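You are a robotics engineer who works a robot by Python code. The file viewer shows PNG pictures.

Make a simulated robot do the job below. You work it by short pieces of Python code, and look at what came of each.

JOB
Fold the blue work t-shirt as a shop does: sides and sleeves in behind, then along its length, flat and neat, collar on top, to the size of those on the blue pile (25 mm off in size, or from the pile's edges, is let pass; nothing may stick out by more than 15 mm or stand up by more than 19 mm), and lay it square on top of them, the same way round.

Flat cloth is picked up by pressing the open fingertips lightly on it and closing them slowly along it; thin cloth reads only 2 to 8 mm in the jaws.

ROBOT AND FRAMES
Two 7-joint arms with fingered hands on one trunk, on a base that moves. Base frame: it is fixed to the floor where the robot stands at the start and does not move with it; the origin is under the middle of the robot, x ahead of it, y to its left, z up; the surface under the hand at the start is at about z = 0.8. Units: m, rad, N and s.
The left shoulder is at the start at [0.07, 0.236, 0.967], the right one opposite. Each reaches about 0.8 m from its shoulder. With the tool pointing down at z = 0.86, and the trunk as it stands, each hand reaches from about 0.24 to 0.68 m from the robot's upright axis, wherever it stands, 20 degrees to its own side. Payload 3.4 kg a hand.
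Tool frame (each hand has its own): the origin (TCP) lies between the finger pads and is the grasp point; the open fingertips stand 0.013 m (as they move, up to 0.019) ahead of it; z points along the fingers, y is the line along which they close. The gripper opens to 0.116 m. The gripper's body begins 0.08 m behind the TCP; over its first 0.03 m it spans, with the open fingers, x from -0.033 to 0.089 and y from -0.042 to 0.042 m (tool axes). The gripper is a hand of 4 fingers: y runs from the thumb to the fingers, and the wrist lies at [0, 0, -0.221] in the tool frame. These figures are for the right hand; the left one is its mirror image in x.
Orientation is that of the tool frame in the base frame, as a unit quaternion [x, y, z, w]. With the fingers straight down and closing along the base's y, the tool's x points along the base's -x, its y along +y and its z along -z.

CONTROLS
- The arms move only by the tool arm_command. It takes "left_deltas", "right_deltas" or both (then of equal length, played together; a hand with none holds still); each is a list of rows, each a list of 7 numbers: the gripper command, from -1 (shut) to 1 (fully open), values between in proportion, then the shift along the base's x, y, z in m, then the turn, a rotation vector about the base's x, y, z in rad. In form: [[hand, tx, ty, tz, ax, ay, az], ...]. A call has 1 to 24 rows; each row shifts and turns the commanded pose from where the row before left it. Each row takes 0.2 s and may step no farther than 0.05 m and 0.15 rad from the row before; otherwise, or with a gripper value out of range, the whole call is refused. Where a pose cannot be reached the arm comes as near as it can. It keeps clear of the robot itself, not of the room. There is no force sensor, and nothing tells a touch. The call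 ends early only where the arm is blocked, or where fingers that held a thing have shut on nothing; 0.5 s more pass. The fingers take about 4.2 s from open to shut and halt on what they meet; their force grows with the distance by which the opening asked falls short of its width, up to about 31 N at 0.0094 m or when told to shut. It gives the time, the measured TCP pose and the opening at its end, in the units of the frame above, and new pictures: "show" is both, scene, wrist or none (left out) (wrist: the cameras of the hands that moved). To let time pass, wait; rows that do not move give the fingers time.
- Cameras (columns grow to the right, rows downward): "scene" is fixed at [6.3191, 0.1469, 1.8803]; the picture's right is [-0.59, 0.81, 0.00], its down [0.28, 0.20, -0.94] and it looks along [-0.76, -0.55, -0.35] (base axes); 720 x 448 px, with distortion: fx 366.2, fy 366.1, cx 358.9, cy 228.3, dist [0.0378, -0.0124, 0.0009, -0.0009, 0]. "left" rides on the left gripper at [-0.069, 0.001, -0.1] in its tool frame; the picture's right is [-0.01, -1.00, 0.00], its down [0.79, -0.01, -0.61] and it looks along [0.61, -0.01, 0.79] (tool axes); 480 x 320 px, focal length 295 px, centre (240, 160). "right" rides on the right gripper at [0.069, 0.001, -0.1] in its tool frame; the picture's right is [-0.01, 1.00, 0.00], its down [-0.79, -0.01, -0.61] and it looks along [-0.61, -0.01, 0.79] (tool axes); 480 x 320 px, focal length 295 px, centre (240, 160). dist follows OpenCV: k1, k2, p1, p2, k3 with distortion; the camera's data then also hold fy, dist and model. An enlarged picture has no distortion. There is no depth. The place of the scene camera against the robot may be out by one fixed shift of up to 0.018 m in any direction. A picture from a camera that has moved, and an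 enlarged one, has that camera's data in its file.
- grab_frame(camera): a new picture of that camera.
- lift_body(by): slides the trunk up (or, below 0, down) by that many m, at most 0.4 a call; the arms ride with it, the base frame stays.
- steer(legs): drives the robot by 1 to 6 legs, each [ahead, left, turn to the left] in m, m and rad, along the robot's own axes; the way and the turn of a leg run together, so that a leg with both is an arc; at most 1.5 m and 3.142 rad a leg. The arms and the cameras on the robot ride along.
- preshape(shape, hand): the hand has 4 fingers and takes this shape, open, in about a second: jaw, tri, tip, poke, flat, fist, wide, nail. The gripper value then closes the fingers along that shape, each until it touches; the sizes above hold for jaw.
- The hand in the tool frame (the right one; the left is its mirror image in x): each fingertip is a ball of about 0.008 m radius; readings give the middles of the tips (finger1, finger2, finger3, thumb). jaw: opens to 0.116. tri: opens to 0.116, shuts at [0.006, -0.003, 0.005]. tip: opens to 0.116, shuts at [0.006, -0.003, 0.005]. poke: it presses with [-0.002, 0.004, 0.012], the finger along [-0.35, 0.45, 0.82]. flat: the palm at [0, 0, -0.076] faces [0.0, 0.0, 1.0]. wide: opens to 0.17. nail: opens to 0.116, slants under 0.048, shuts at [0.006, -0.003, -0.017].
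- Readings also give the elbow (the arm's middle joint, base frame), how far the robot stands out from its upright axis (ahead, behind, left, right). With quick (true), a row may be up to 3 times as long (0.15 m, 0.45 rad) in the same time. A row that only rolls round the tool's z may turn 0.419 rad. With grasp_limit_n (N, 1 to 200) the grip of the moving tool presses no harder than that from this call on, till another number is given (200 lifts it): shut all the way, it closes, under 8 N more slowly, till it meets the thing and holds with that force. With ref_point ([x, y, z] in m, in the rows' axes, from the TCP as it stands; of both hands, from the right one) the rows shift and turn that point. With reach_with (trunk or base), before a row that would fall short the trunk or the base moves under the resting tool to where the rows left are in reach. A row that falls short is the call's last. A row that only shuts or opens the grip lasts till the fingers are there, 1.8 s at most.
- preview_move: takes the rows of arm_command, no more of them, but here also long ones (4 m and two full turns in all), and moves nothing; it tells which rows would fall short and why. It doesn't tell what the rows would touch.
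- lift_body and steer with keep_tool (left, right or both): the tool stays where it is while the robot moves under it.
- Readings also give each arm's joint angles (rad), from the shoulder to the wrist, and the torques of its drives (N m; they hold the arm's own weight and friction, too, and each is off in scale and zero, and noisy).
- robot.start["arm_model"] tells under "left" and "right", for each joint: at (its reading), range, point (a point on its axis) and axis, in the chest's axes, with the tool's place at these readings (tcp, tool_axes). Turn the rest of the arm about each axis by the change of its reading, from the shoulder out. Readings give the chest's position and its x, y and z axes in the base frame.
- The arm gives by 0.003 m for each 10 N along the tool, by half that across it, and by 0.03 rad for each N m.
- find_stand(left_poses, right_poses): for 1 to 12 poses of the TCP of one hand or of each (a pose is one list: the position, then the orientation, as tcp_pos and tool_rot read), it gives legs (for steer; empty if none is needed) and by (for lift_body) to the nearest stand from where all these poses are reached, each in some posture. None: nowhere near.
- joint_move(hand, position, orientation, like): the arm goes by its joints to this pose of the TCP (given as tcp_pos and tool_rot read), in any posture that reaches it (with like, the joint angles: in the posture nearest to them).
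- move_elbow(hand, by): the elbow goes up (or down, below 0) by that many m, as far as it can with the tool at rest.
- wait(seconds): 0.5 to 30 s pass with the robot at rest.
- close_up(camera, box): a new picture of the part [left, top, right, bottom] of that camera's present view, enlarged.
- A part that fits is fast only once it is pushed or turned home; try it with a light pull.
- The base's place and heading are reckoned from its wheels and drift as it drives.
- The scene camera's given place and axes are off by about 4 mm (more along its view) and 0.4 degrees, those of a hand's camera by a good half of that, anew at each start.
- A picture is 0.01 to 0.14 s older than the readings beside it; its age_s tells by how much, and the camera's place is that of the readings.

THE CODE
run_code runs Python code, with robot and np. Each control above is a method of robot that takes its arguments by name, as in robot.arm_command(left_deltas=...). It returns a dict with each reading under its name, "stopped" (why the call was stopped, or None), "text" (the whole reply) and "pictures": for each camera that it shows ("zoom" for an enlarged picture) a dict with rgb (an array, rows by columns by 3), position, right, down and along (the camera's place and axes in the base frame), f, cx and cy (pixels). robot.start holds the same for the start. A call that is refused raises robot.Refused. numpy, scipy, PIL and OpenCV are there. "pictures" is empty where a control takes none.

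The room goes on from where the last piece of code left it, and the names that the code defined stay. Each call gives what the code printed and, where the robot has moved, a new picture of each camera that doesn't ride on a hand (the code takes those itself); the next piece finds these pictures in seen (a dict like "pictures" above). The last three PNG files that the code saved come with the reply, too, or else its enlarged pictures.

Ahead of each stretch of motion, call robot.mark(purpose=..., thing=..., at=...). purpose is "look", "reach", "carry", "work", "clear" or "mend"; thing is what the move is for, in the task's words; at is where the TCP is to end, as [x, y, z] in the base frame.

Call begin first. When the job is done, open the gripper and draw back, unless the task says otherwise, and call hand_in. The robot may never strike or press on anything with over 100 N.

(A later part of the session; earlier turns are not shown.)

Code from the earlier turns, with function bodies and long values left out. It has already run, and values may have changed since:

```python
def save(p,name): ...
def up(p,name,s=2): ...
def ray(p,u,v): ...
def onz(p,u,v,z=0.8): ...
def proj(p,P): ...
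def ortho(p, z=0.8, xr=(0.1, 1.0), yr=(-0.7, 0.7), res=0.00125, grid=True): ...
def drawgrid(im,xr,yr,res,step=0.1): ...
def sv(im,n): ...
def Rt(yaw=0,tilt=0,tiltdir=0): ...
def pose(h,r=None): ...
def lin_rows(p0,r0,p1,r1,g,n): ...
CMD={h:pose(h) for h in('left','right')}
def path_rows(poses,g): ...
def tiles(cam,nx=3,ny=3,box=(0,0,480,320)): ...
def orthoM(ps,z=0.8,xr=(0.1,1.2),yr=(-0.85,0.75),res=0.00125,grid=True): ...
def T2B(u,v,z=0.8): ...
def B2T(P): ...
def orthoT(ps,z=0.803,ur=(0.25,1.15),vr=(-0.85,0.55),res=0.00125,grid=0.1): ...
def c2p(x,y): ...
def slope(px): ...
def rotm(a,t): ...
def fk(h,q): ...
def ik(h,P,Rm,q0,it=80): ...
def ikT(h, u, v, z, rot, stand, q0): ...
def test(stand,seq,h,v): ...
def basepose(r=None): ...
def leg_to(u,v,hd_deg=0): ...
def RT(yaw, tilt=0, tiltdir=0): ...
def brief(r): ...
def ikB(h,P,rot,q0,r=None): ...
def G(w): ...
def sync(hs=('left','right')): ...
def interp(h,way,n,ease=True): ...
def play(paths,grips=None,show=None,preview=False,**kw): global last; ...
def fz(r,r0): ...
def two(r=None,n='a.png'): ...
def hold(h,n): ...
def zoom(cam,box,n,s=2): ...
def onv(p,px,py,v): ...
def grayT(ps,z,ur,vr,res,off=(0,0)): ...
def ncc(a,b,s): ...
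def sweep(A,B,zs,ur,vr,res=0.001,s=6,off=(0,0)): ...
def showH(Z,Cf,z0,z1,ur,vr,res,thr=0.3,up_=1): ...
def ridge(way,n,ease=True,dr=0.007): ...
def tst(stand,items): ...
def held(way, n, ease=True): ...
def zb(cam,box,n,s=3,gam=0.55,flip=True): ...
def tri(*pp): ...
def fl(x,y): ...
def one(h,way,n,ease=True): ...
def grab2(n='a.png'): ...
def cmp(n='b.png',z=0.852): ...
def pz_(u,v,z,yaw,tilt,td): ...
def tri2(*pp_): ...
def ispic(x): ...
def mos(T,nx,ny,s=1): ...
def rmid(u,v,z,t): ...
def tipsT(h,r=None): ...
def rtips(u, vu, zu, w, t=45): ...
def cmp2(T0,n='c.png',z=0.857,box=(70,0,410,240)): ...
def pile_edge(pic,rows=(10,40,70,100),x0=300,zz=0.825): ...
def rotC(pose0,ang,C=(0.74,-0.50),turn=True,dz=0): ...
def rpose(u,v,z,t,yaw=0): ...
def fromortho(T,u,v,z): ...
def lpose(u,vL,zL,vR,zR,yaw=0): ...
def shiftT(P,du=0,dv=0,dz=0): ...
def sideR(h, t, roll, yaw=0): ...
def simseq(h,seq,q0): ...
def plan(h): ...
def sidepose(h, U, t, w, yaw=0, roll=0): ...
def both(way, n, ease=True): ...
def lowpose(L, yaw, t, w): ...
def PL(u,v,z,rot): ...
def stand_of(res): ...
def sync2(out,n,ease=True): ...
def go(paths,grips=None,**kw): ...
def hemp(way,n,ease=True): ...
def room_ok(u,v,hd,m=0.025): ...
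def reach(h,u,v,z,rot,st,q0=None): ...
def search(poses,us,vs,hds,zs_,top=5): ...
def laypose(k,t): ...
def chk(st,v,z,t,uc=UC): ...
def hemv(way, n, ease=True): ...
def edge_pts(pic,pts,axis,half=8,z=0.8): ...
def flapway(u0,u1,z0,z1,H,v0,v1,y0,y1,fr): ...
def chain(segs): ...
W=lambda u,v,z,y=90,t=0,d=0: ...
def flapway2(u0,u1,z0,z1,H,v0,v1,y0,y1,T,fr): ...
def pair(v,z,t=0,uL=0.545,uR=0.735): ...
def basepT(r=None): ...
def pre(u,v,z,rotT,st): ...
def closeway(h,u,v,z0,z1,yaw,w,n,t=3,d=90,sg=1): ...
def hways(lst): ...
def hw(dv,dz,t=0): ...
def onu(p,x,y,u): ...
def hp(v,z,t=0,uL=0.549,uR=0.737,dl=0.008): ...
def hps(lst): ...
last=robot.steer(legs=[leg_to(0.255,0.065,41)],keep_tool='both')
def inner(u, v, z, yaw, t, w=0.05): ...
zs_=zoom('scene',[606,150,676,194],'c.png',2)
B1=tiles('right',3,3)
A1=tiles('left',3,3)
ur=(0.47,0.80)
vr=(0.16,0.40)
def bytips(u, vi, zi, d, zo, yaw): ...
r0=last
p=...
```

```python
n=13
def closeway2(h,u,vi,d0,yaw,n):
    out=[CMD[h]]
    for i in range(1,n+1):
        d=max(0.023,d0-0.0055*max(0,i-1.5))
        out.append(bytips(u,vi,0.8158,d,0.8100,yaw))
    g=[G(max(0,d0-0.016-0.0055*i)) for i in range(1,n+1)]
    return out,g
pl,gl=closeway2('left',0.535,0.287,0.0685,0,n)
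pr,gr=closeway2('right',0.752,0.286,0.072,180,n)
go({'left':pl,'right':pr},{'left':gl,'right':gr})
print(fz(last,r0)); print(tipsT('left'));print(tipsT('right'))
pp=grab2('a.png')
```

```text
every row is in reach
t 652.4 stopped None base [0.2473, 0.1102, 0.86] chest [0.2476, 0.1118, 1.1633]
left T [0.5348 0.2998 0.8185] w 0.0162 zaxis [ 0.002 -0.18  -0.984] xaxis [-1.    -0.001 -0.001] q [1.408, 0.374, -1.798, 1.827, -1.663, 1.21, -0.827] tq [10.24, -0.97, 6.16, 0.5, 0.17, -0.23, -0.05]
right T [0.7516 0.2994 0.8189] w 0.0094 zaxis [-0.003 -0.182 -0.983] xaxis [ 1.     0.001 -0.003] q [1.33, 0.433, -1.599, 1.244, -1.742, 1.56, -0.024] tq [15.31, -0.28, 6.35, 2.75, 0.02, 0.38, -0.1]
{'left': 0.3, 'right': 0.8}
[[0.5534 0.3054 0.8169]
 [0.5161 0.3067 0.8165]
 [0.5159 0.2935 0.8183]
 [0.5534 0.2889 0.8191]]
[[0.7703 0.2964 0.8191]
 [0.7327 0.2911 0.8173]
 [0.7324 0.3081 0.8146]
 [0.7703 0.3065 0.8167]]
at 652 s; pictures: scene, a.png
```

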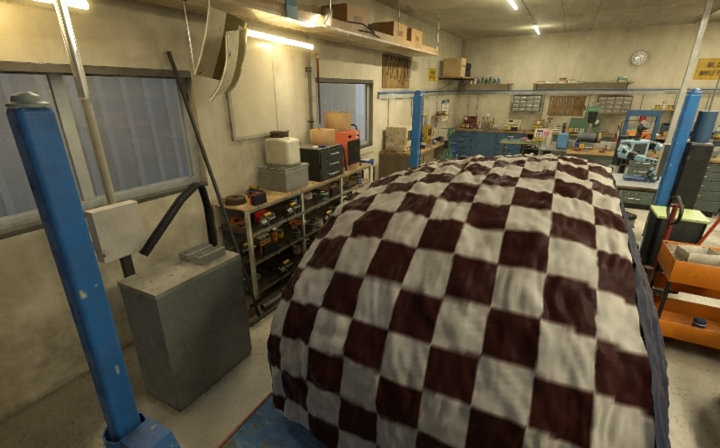

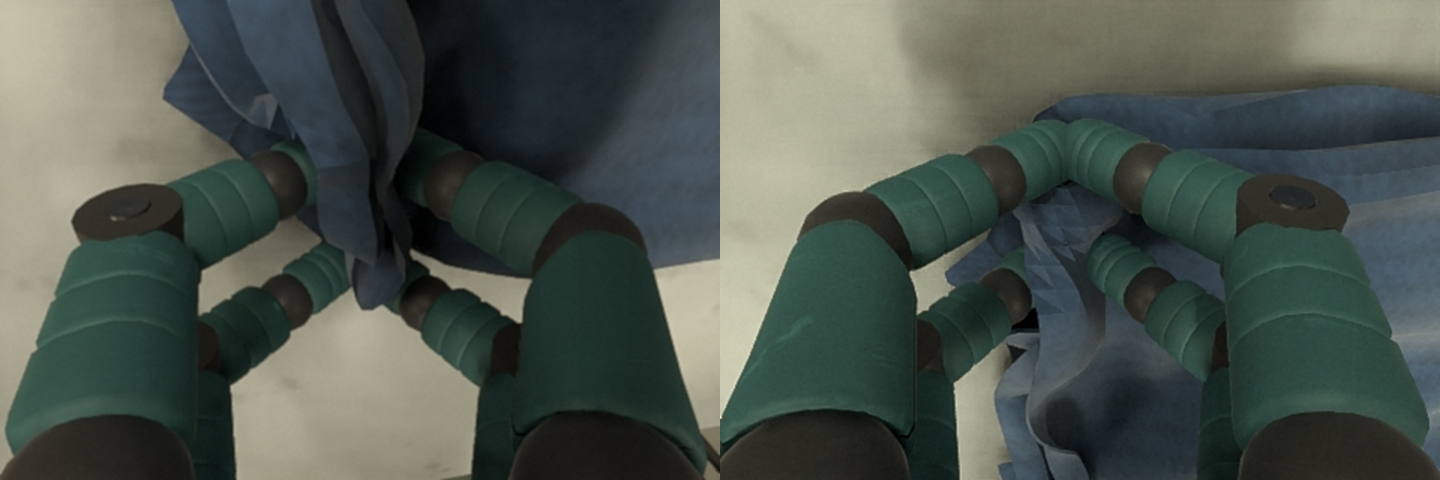

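```python
z1=zoom('left',[90,0,330,220],'a.png')
z2=zoom('right',[120,40,360,260],'b.png')
zs_=zoom('scene',[626,165,666,190],'c.png',2)
```

```text
at 652 s; pictures: a.png, b.png, c.png
```

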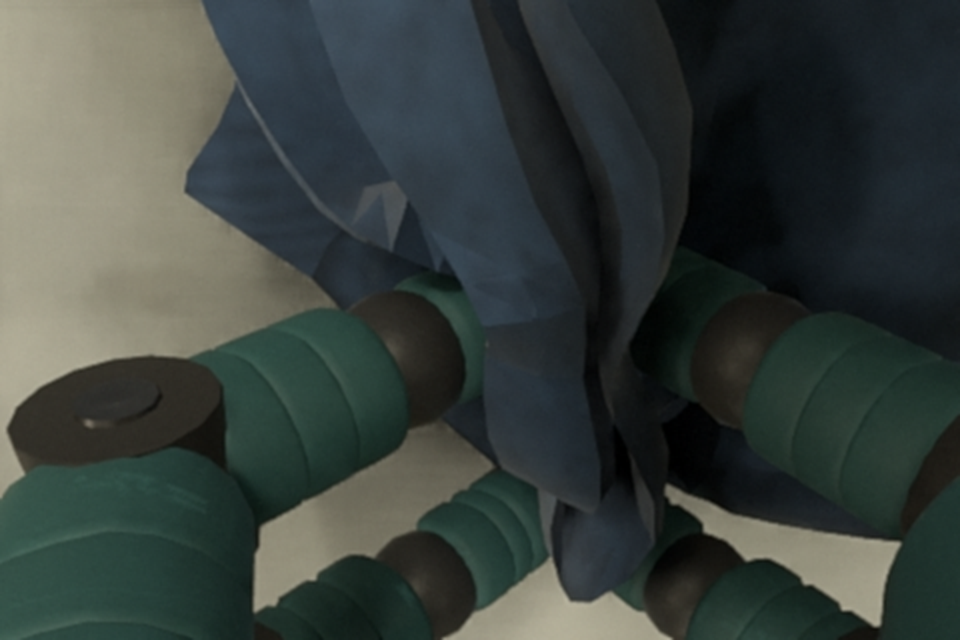

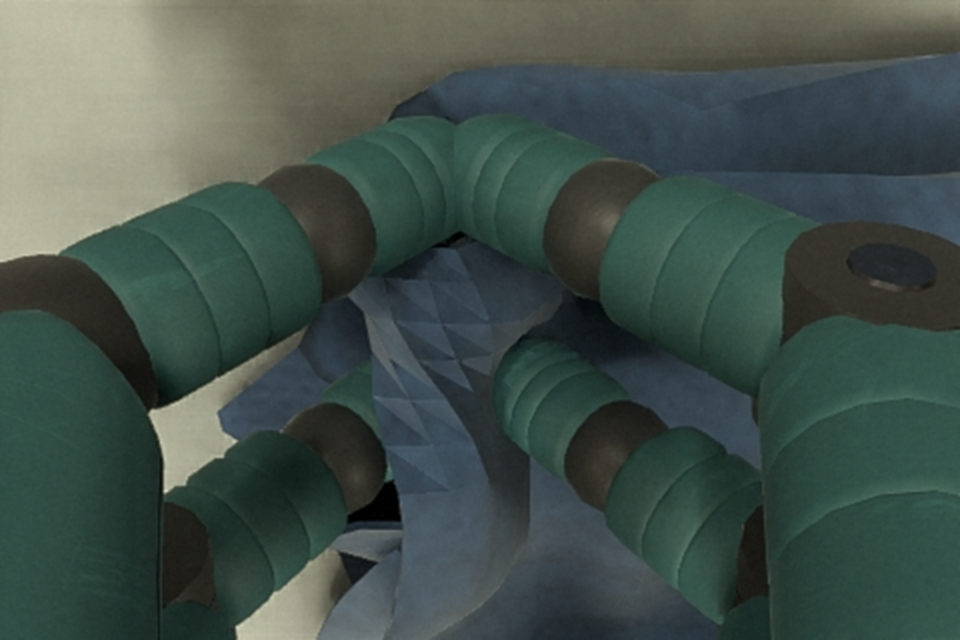

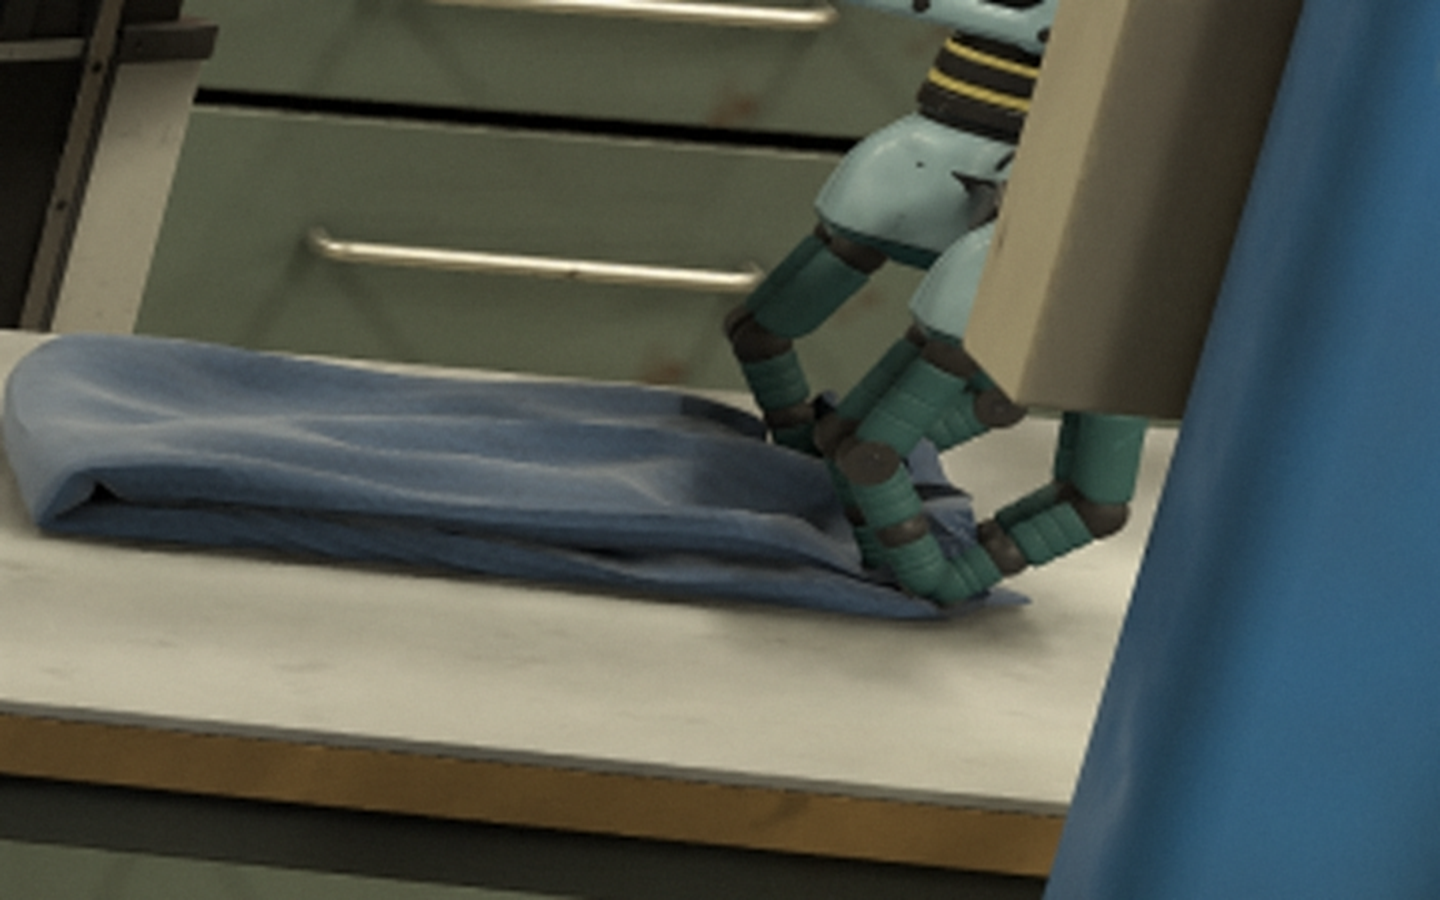

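```python
robot.mark(purpose='mend',thing='blue work t-shirt (hem set back from the shoulders)',at=list(T2B(0.758,0.268,0.822)))
L1=CMD['left'];R1=CMD['right']
p=sync2({'left':[shiftT(L1,0,-0.004,0.03),shiftT(L1,0.004,-0.03,0.035),shiftT(L1,0.005,-0.03,0.008)],
         'right':[shiftT(R1,0,-0.004,0.03),shiftT(R1,0.006,-0.034,0.035),shiftT(R1,0.008,-0.034,0.008)]},8)
go(p)
pp=grab2('a.png')
zs_=zoom('scene',[606,150,676,194],'c.png',2)
```

```text
every row is in reach
t 654.7 stopped None base [0.2473, 0.1102, 0.86] chest [0.2476, 0.1111, 1.1633]
left T [0.5398 0.269  0.8272] w 0.0162 zaxis [ 0.002 -0.18  -0.984] xaxis [-1.    -0.001 -0.001] q [1.412, 0.293, -1.782, 1.826, -1.665, 1.227, -0.75] tq [10.0, 0.11, 6.08, 0.35, 0.12, -0.15, -0.06]
right T [0.7595 0.2643 0.8275] w 0.0094 zaxis [-0.003 -0.182 -0.983] xaxis [ 1.     0.001 -0.003] q [1.36, 0.571, -1.625, 1.4, -1.719, 1.555, -0.007] tq [13.31, -0.97, 6.08, 2.5, 0.03, -0.04, -0.09]
at 655 s; pictures: scene, a.png, c.png
```

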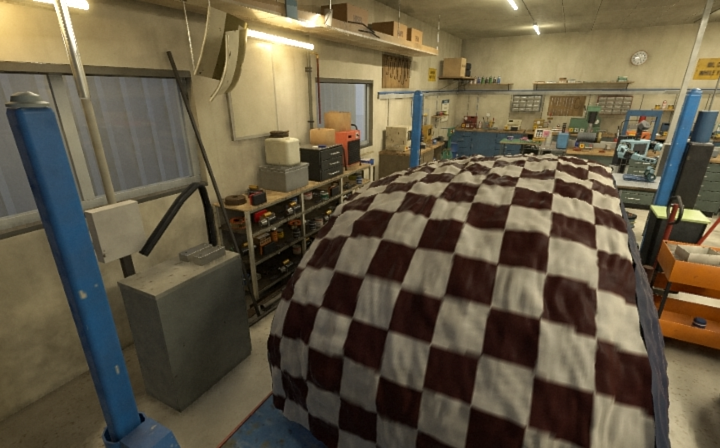

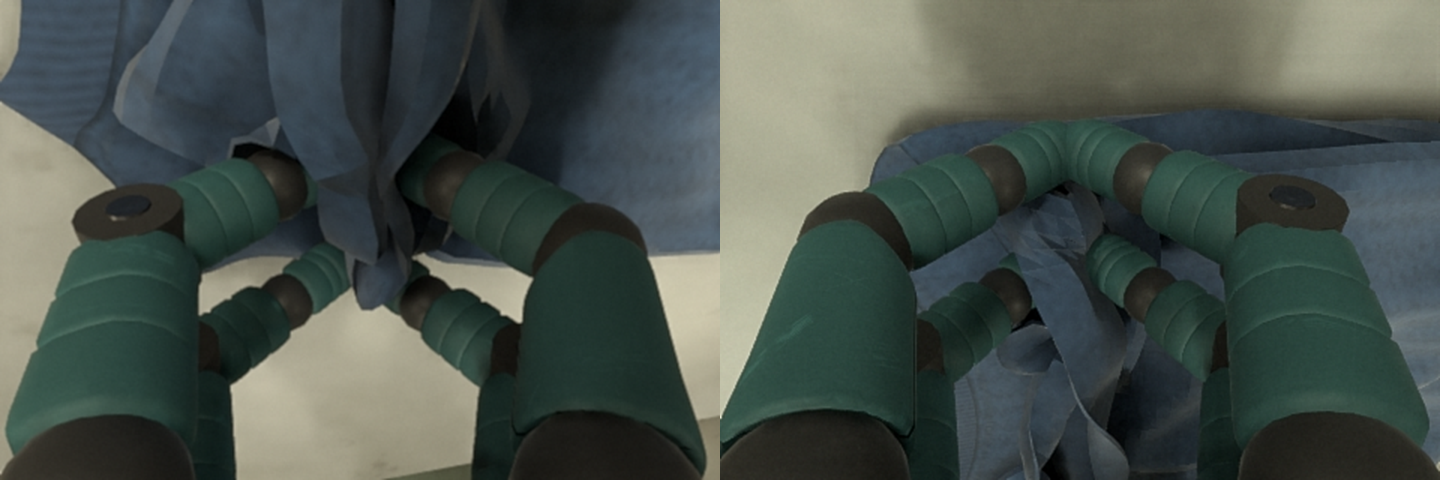

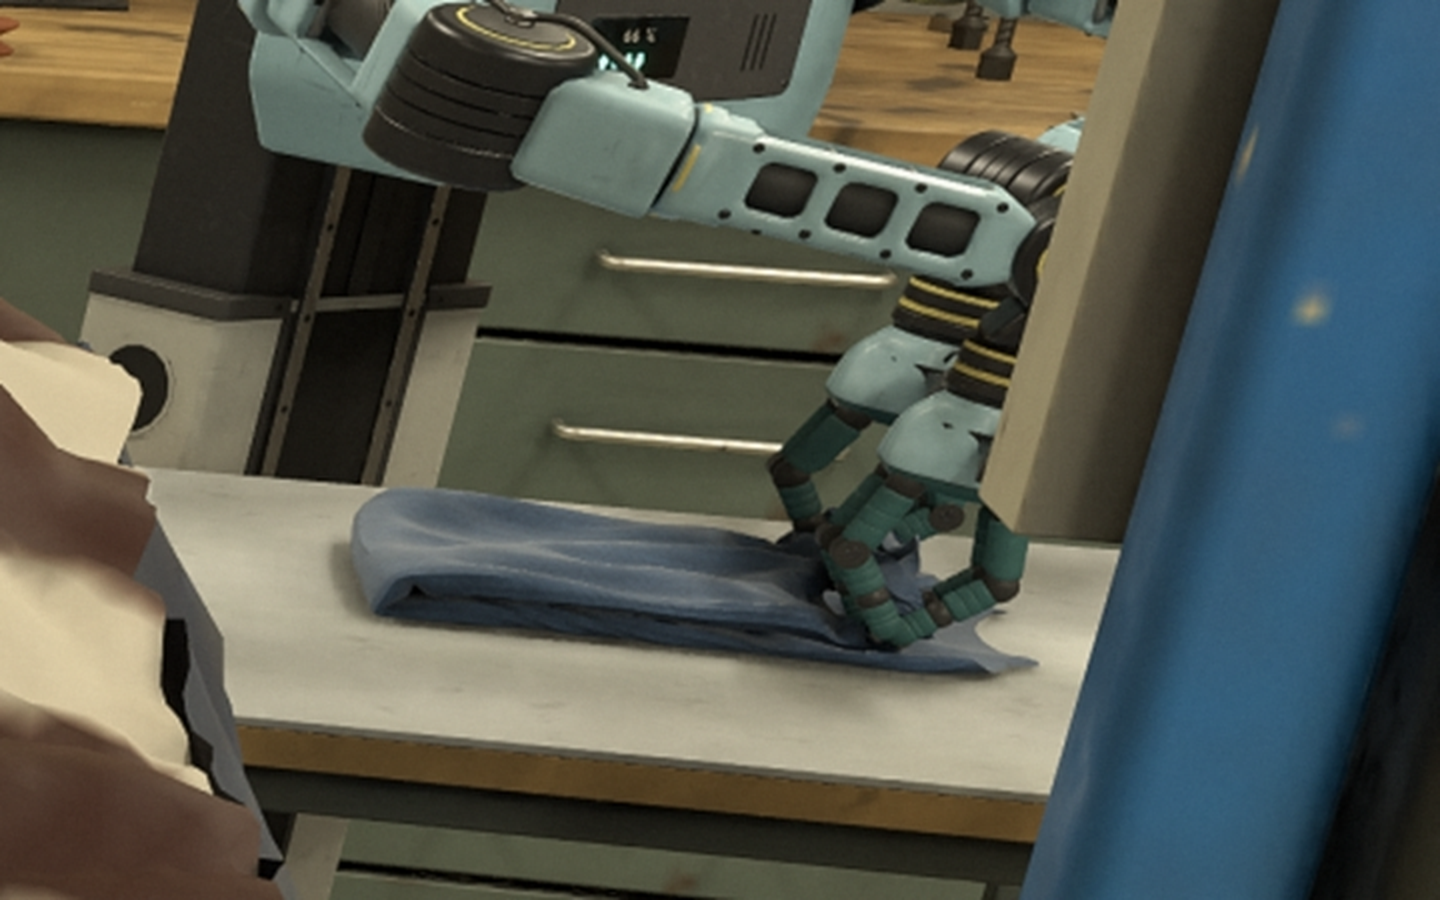

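```python
n=9
pl=[CMD['left']];pr=[CMD['right']]
for i in range(1,n+1):
    d=0.022+0.0055*max(0,i-2.5); zi=0.8255
    pl.append(bytips(0.540,0.258,zi,d,zi-0.18*d*max(0,1-i/6),0)); pr.append(bytips(0.758,0.253,zi,d,zi-0.18*d*max(0,1-i/6),180))
C0=dict(CMD); CMD['left']=pl[-1]; CMD['right']=pr[-1]
q=sync2({'left':[bytips(0.540,0.275,0.829,0.066,0.829,0),bytips(0.540,0.30,0.829,0.068,0.829,0),bytips(0.540,0.29,0.85,0.068,0.848,0)],
         'right':[bytips(0.752,0.275,0.829,0.066,0.829,180),bytips(0.750,0.30,0.829,0.068,0.829,180),bytips(0.748,0.29,0.85,0.068,0.848,180)]},7)
CMD.update(C0)
p={'left':pl+q['left'][1:],'right':pr+q['right'][1:]}
go(p,{'left':G(0.052),'right':G(0.052)})
pp=grab2('a.png')
zs_=zoom('scene',[606,150,676,194],'c.png',2)
```

```text
every row is in reach
t 658.5 stopped None base [0.2473, 0.1102, 0.86] chest [0.2478, 0.1117, 1.1628]
left T [0.5399 0.3242 0.8537] w 0.0162 zaxis [ 0.002 -0.024 -1.   ] xaxis [-1.    -0.001 -0.002] q [1.545, 0.342, -1.812, 1.859, -1.656, 1.319, -0.757] tq [11.04, -0.7, 6.67, 0.16, 0.11, -0.01, -0.01]
right T [0.7477 0.3244 0.8544] w 0.0522 zaxis [-0.002 -0.026 -1.   ] xaxis [ 1.     0.003 -0.002] q [1.382, 0.497, -1.56, 1.365, -1.719, 1.485, 0.017] tq [15.66, -0.16, 7.04, 3.16, 0.06, 0.14, -0.11]
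at 658 s; pictures: scene, a.png, c.png
```

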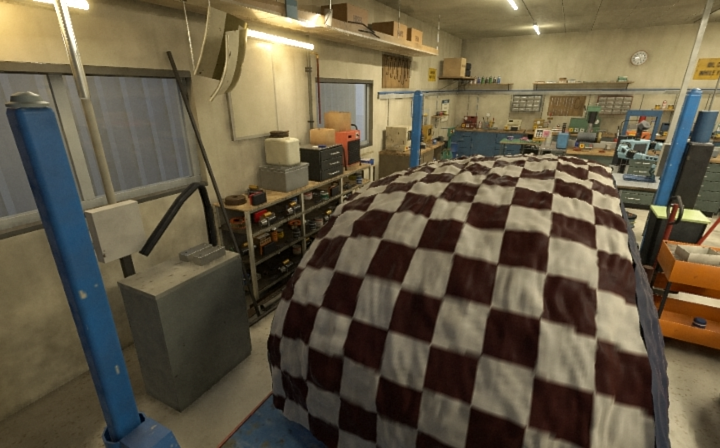

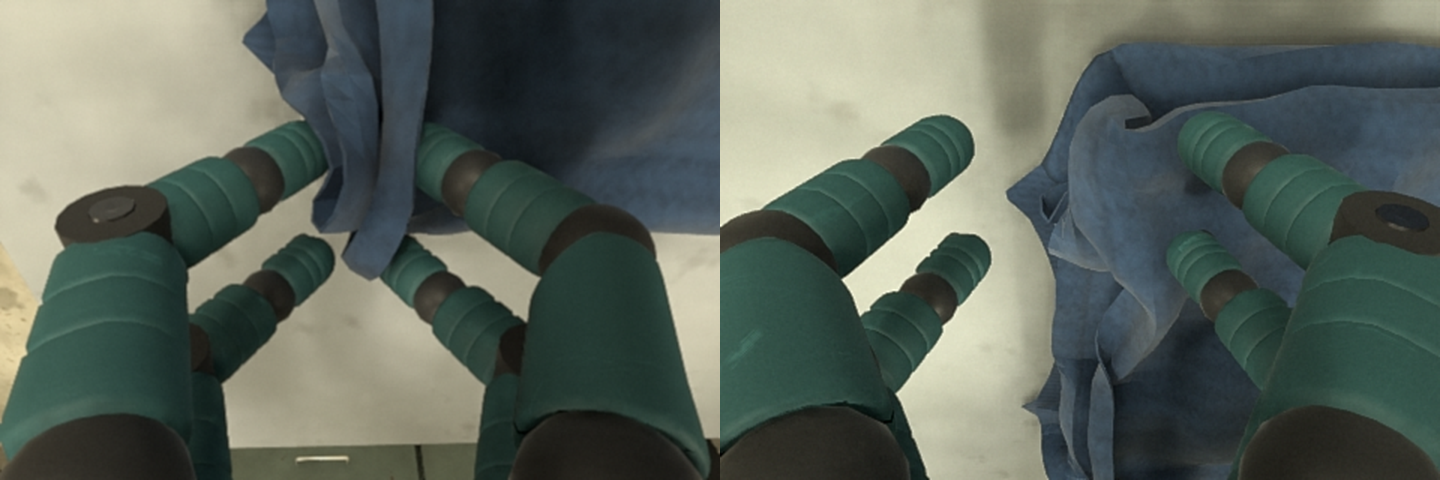

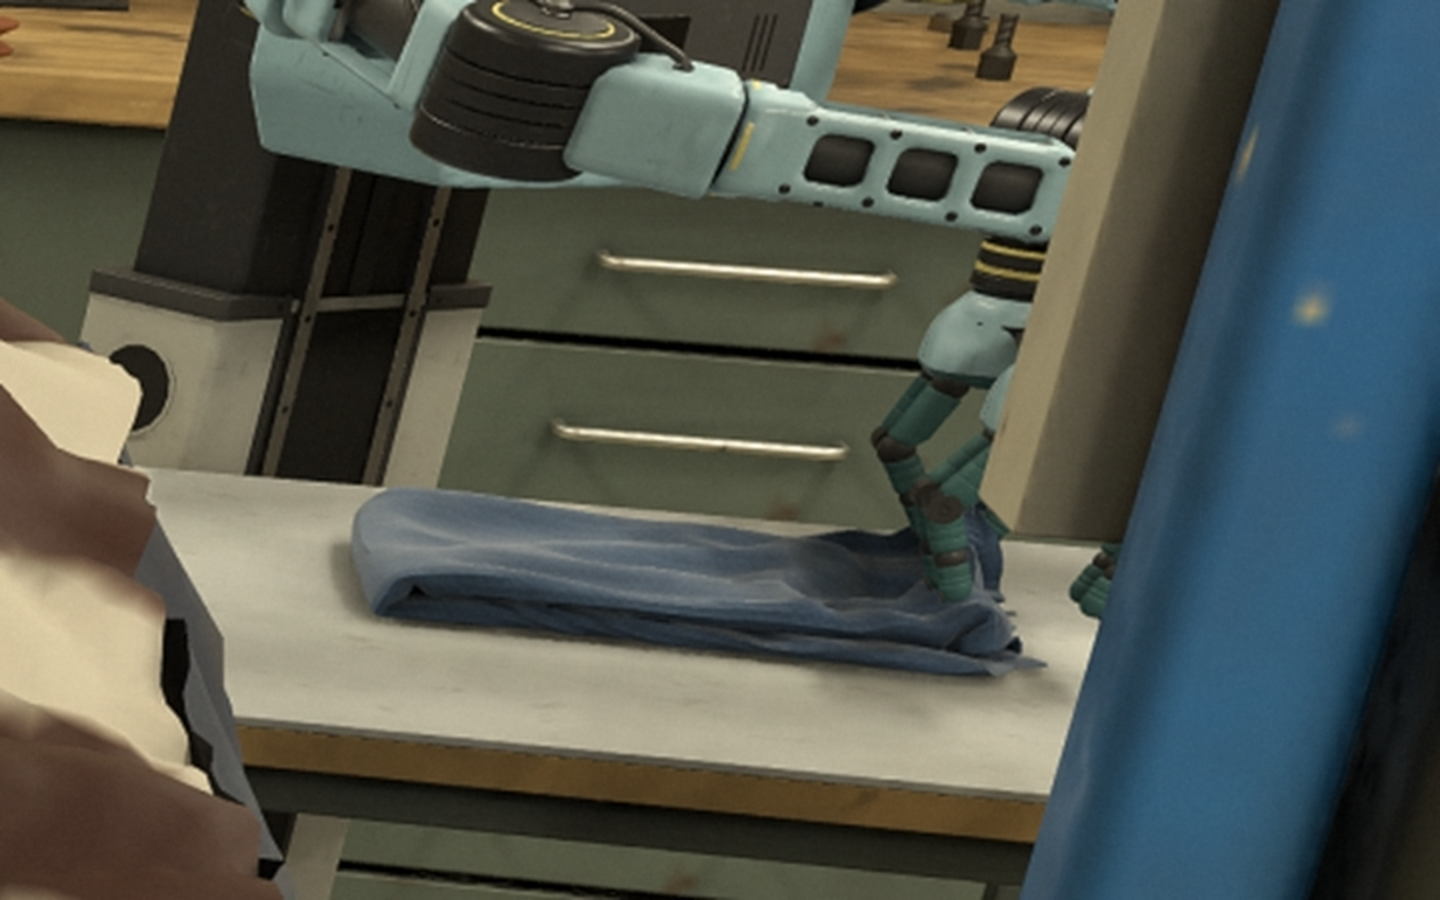

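```python
print(last['text'])
z1=zoom('left',[120,0,360,220],'a.png')
z2=zoom('right',[150,0,400,320],'b.png',3)
```

```text
time_s: 658.5
left_tcp_pos: [0.4895, 0.3962, 0.8537]
left_tool_rot: [-0.07, 0.997, -0.012, 0.002]
left_width: 0.0162
left_shape: jaw
left_fingertips: [[-0.0196, 0.0139, 0.0039], [0.019, 0.0139, 0.005], [0.0191, -0.0135, 0.0044], [-0.0179, -0.0181, 0.0049]]
left_joint angles: [1.545, 0.342, -1.812, 1.859, -1.656, 1.319, -0.757]
left_joint torques: [11.04, -0.7, 6.67, 0.16, 0.11, -0.01, -0.01]
left_elbow: [0.238, 0.561, 1.149]
right_tcp_pos: [0.6953, 0.4253, 0.8544]
right_tool_rot: [0.997, 0.071, 0.0, 0.013]
right_width: 0.0522
right_shape: jaw
right_fingertips: [[0.0185, 0.0326, 0.0041], [-0.0185, 0.0349, 0.0056], [-0.0188, -0.0347, 0.0045], [0.0186, -0.0342, 0.0053]]
right_joint angles: [1.382, 0.497, -1.56, 1.365, -1.719, 1.485, 0.017]
right_joint torques: [15.66, -0.16, 7.04, 3.16, 0.06, 0.14, -0.11]
right_elbow: [0.712, 0.127, 1.115]
left joints allow a turn about the tool's z of: [2.094, -3.84]
right joints allow a turn about the tool's z of: [2.967, -2.967]
trunk travel left (down, up): [-0.67, 0.27]
robot x, y, heading: [0.2473, 0.1102, 0.86]
stands out: [0.62, 0.26, 0.36, 0.41]
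chest position: [0.2478, 0.1117, 1.1628]
chest axes: [[0.6551, 0.7555, -0.0033], [-0.7555, 0.6551, 0.0004], [0.0024, 0.0022, 1.0]]
at 658 s; pictures: a.png, b.png
```

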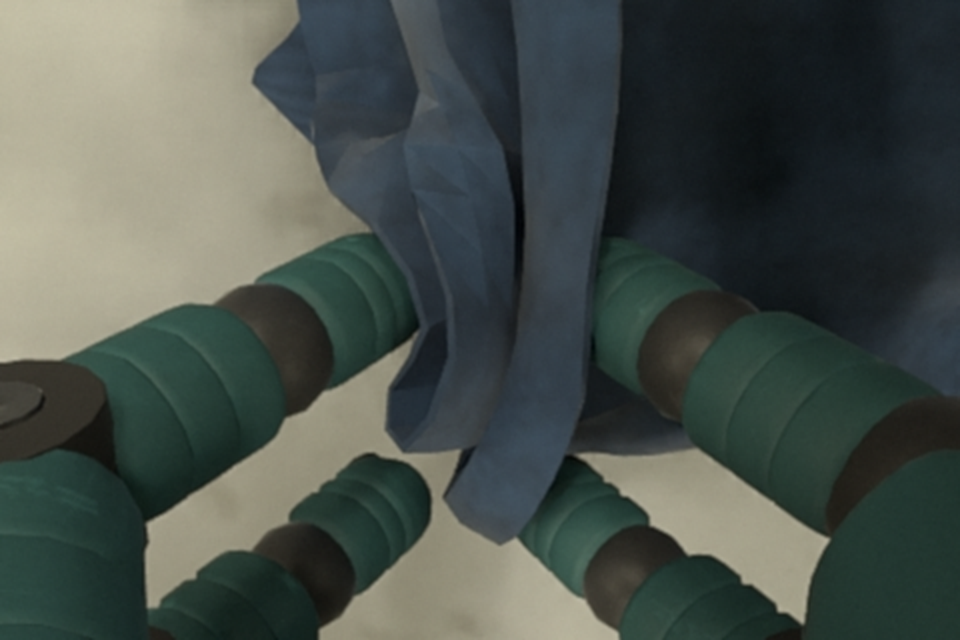

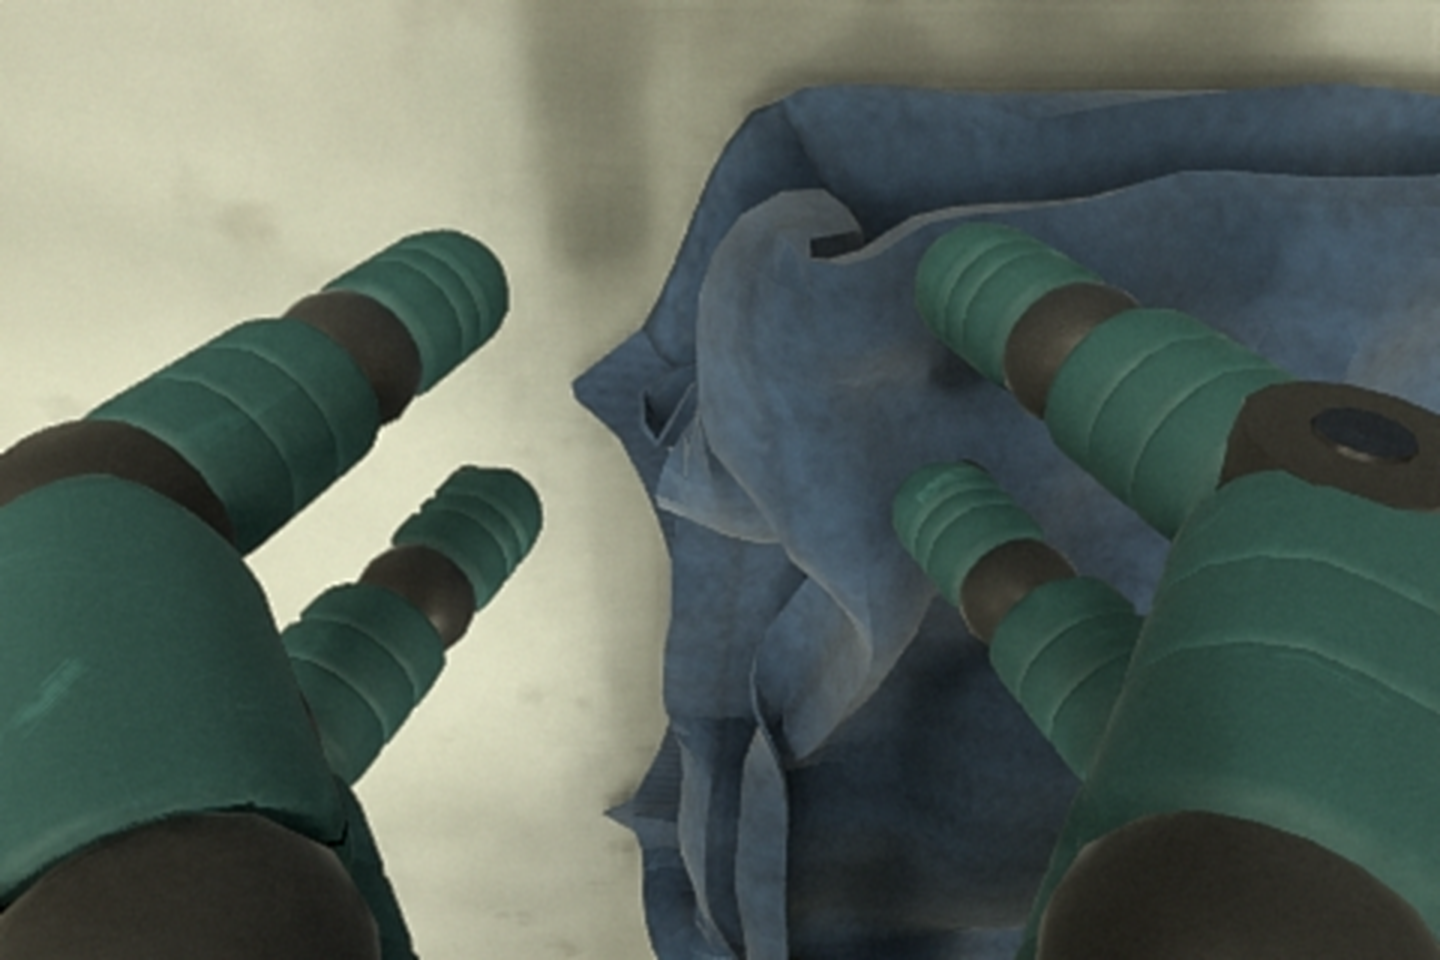

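```python
p=chain([({'left':[W(0.540,0.318,0.850,0,-1,90)]},3,False),
         ({'left':[W(0.540,0.292,0.846,0,0,90),W(0.540,0.283,0.834,0,0,90)]},4,True)])
go(p,{'left':-1})
n=11
pl=[CMD['left']]
for i in range(1,n+1):
    d=min(0.078,0.022+0.0055*max(0,i-1.5))
    pl.append(bytips(0.540,0.272,0.829,d,0.829+0.1*d,0))
pp=grab2('a.png')
zs_=zoom('scene',[606,150,676,194],'c.png',2)
```

```text
every row is in reach
t 660.3 stopped None base [0.2473, 0.1102, 0.86] chest [0.248, 0.1114, 1.1628]
left T [0.5396 0.283  0.8342] w 0.0126 zaxis [-0.    -0.006 -1.   ] xaxis [-1. -0.  0.] q [1.504, 0.218, -1.84, 1.84, -1.712, 1.311, -0.639] tq [9.85, -0.42, 6.09, 0.51, 0.06, -0.1, 0.01]
right T [0.7478 0.3242 0.8542] w 0.0522 zaxis [-0.002 -0.028 -1.   ] xaxis [ 1.     0.003 -0.002] q [1.382, 0.496, -1.56, 1.363, -1.719, 1.485, 0.017] tq [15.16, -0.37, 6.92, 2.9, 0.02, 0.09, -0.11]
at 661 s; pictures: scene, a.png, c.png
```

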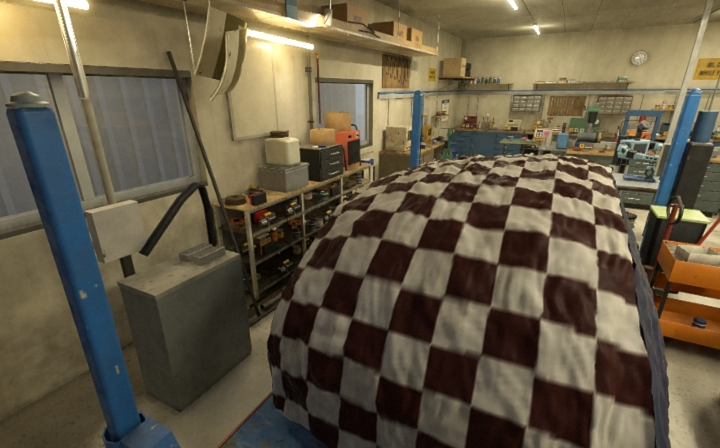

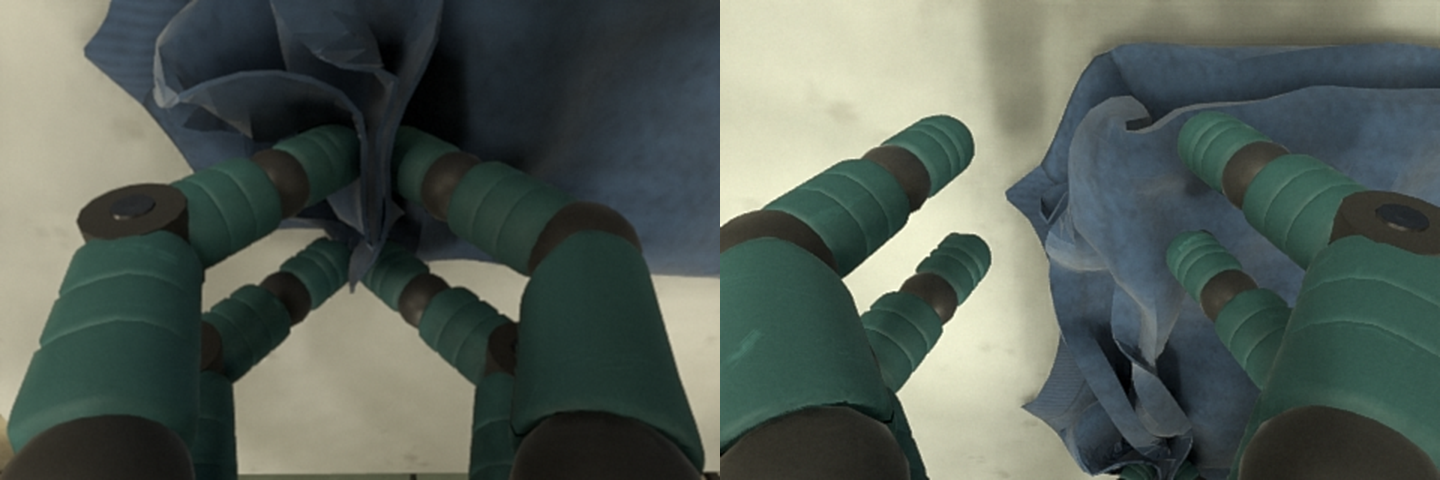

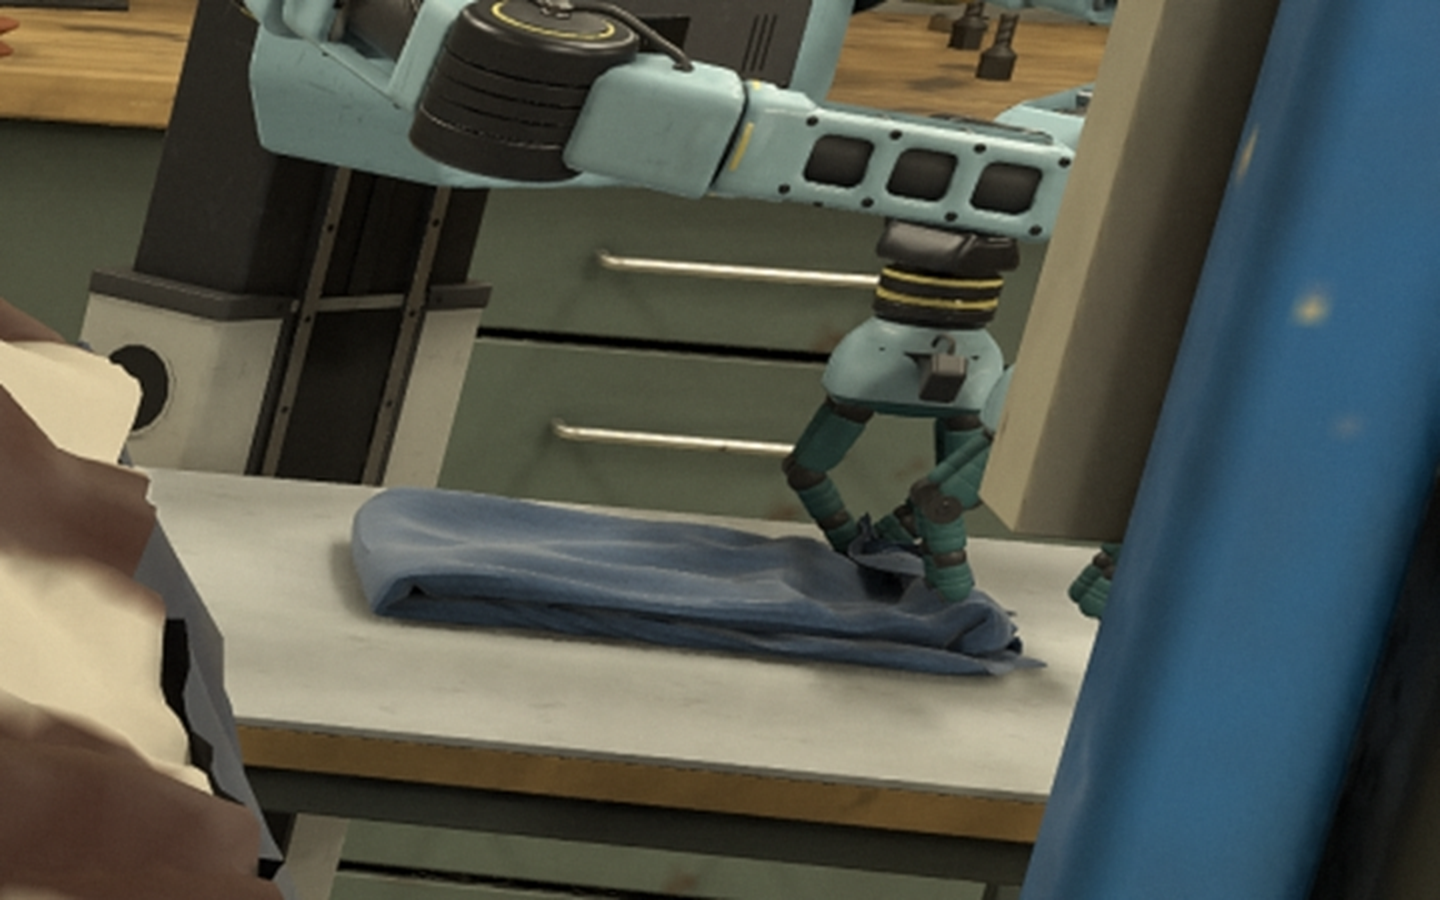

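```python
pl=[CMD['left']]
for i in range(1,12):
    d=min(0.072,0.02+0.0055*max(0,i-2))
    pl.append(bytips(0.540,0.273,0.830,d,0.830+0.12*d,0))
go({'left':pl},{'left':G(0.057)})
print(tipsT('left'))
pp=grab2('a.png')
zs_=zoom('scene',[606,150,676,194],'c.png',2)
```

```text
every row is in reach
t 663.3 stopped None base [0.2473, 0.1102, 0.86] chest [0.2479, 0.1115, 1.1628]
left T [0.5394 0.3068 0.8393] w 0.0572 zaxis [ 0.002  0.12  -0.993] xaxis [-1.    -0.001 -0.002] q [1.553, 0.197, -1.873, 1.847, -1.749, 1.379, -0.604] tq [10.98, 0.43, 6.5, -0.04, 0.13, 0.09, -0.09]
right T [0.7478 0.3243 0.8542] w 0.0522 zaxis [-0.002 -0.028 -1.   ] xaxis [ 1.     0.003 -0.002] q [1.382, 0.496, -1.56, 1.363, -1.719, 1.485, 0.017] tq [15.27, -0.62, 6.91, 2.94, 0.01, 0.1, -0.07]
[[0.5584 0.3441 0.8402]
 [0.5202 0.3441 0.8384]
 [0.5203 0.2703 0.8295]
 [0.5574 0.2708 0.8306]]
at 663 s; pictures: scene, a.png, c.png
```

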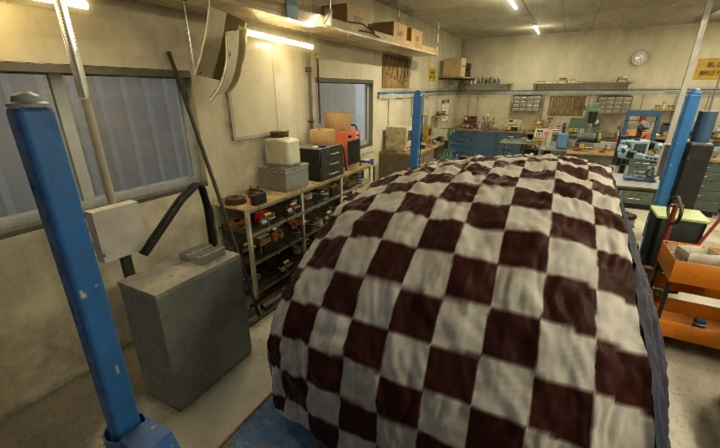

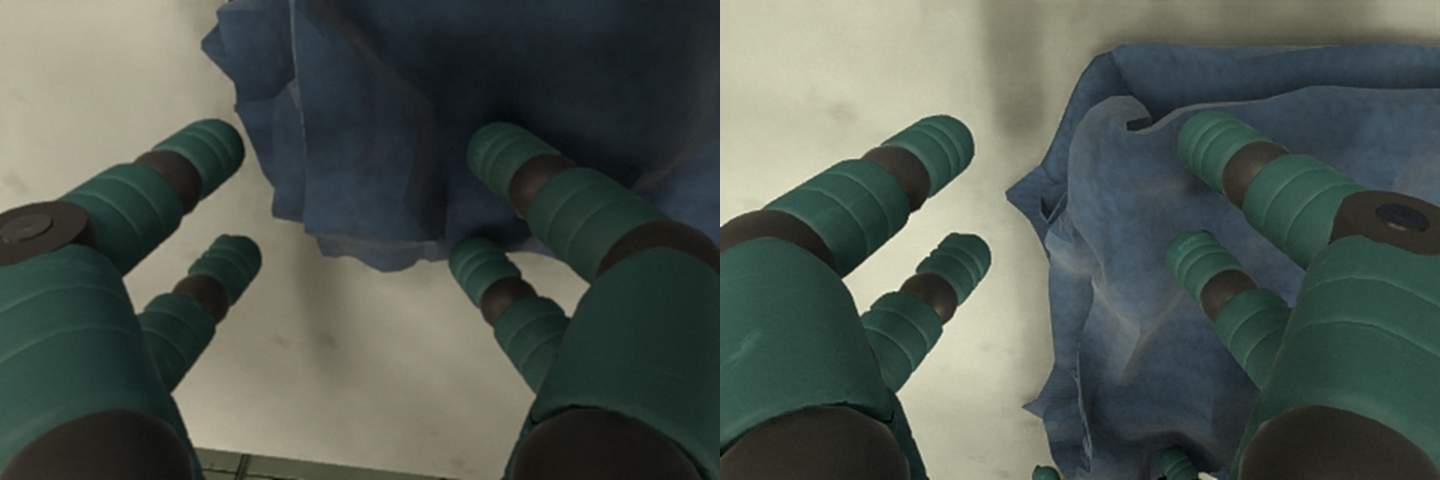

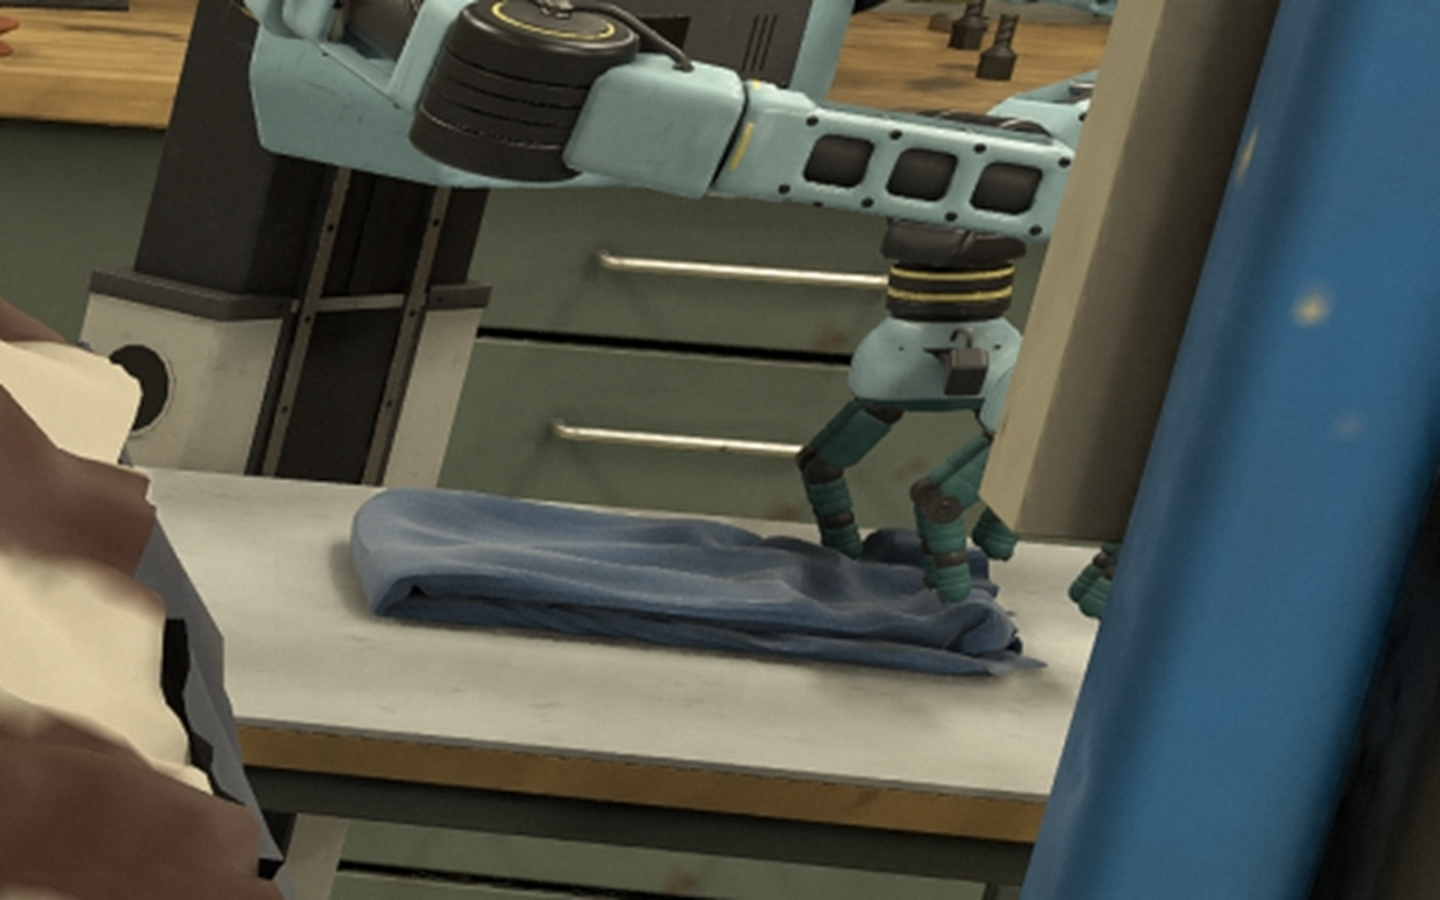

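```python
B1=tiles('right',3,3); A1=tiles('left',3,3)
ur=(0.47,0.80);vr=(0.16,0.40)
sv(np.hstack([orthoT(A1,0.812,ur,vr,0.000333,0.025),orthoT(B1,0.812,ur,vr,0.000333,0.025)]),'b.png')
z1=zoom('left',[120,0,360,220],'a.png')
```

```text
at 663 s; pictures: b.png, a.png
```

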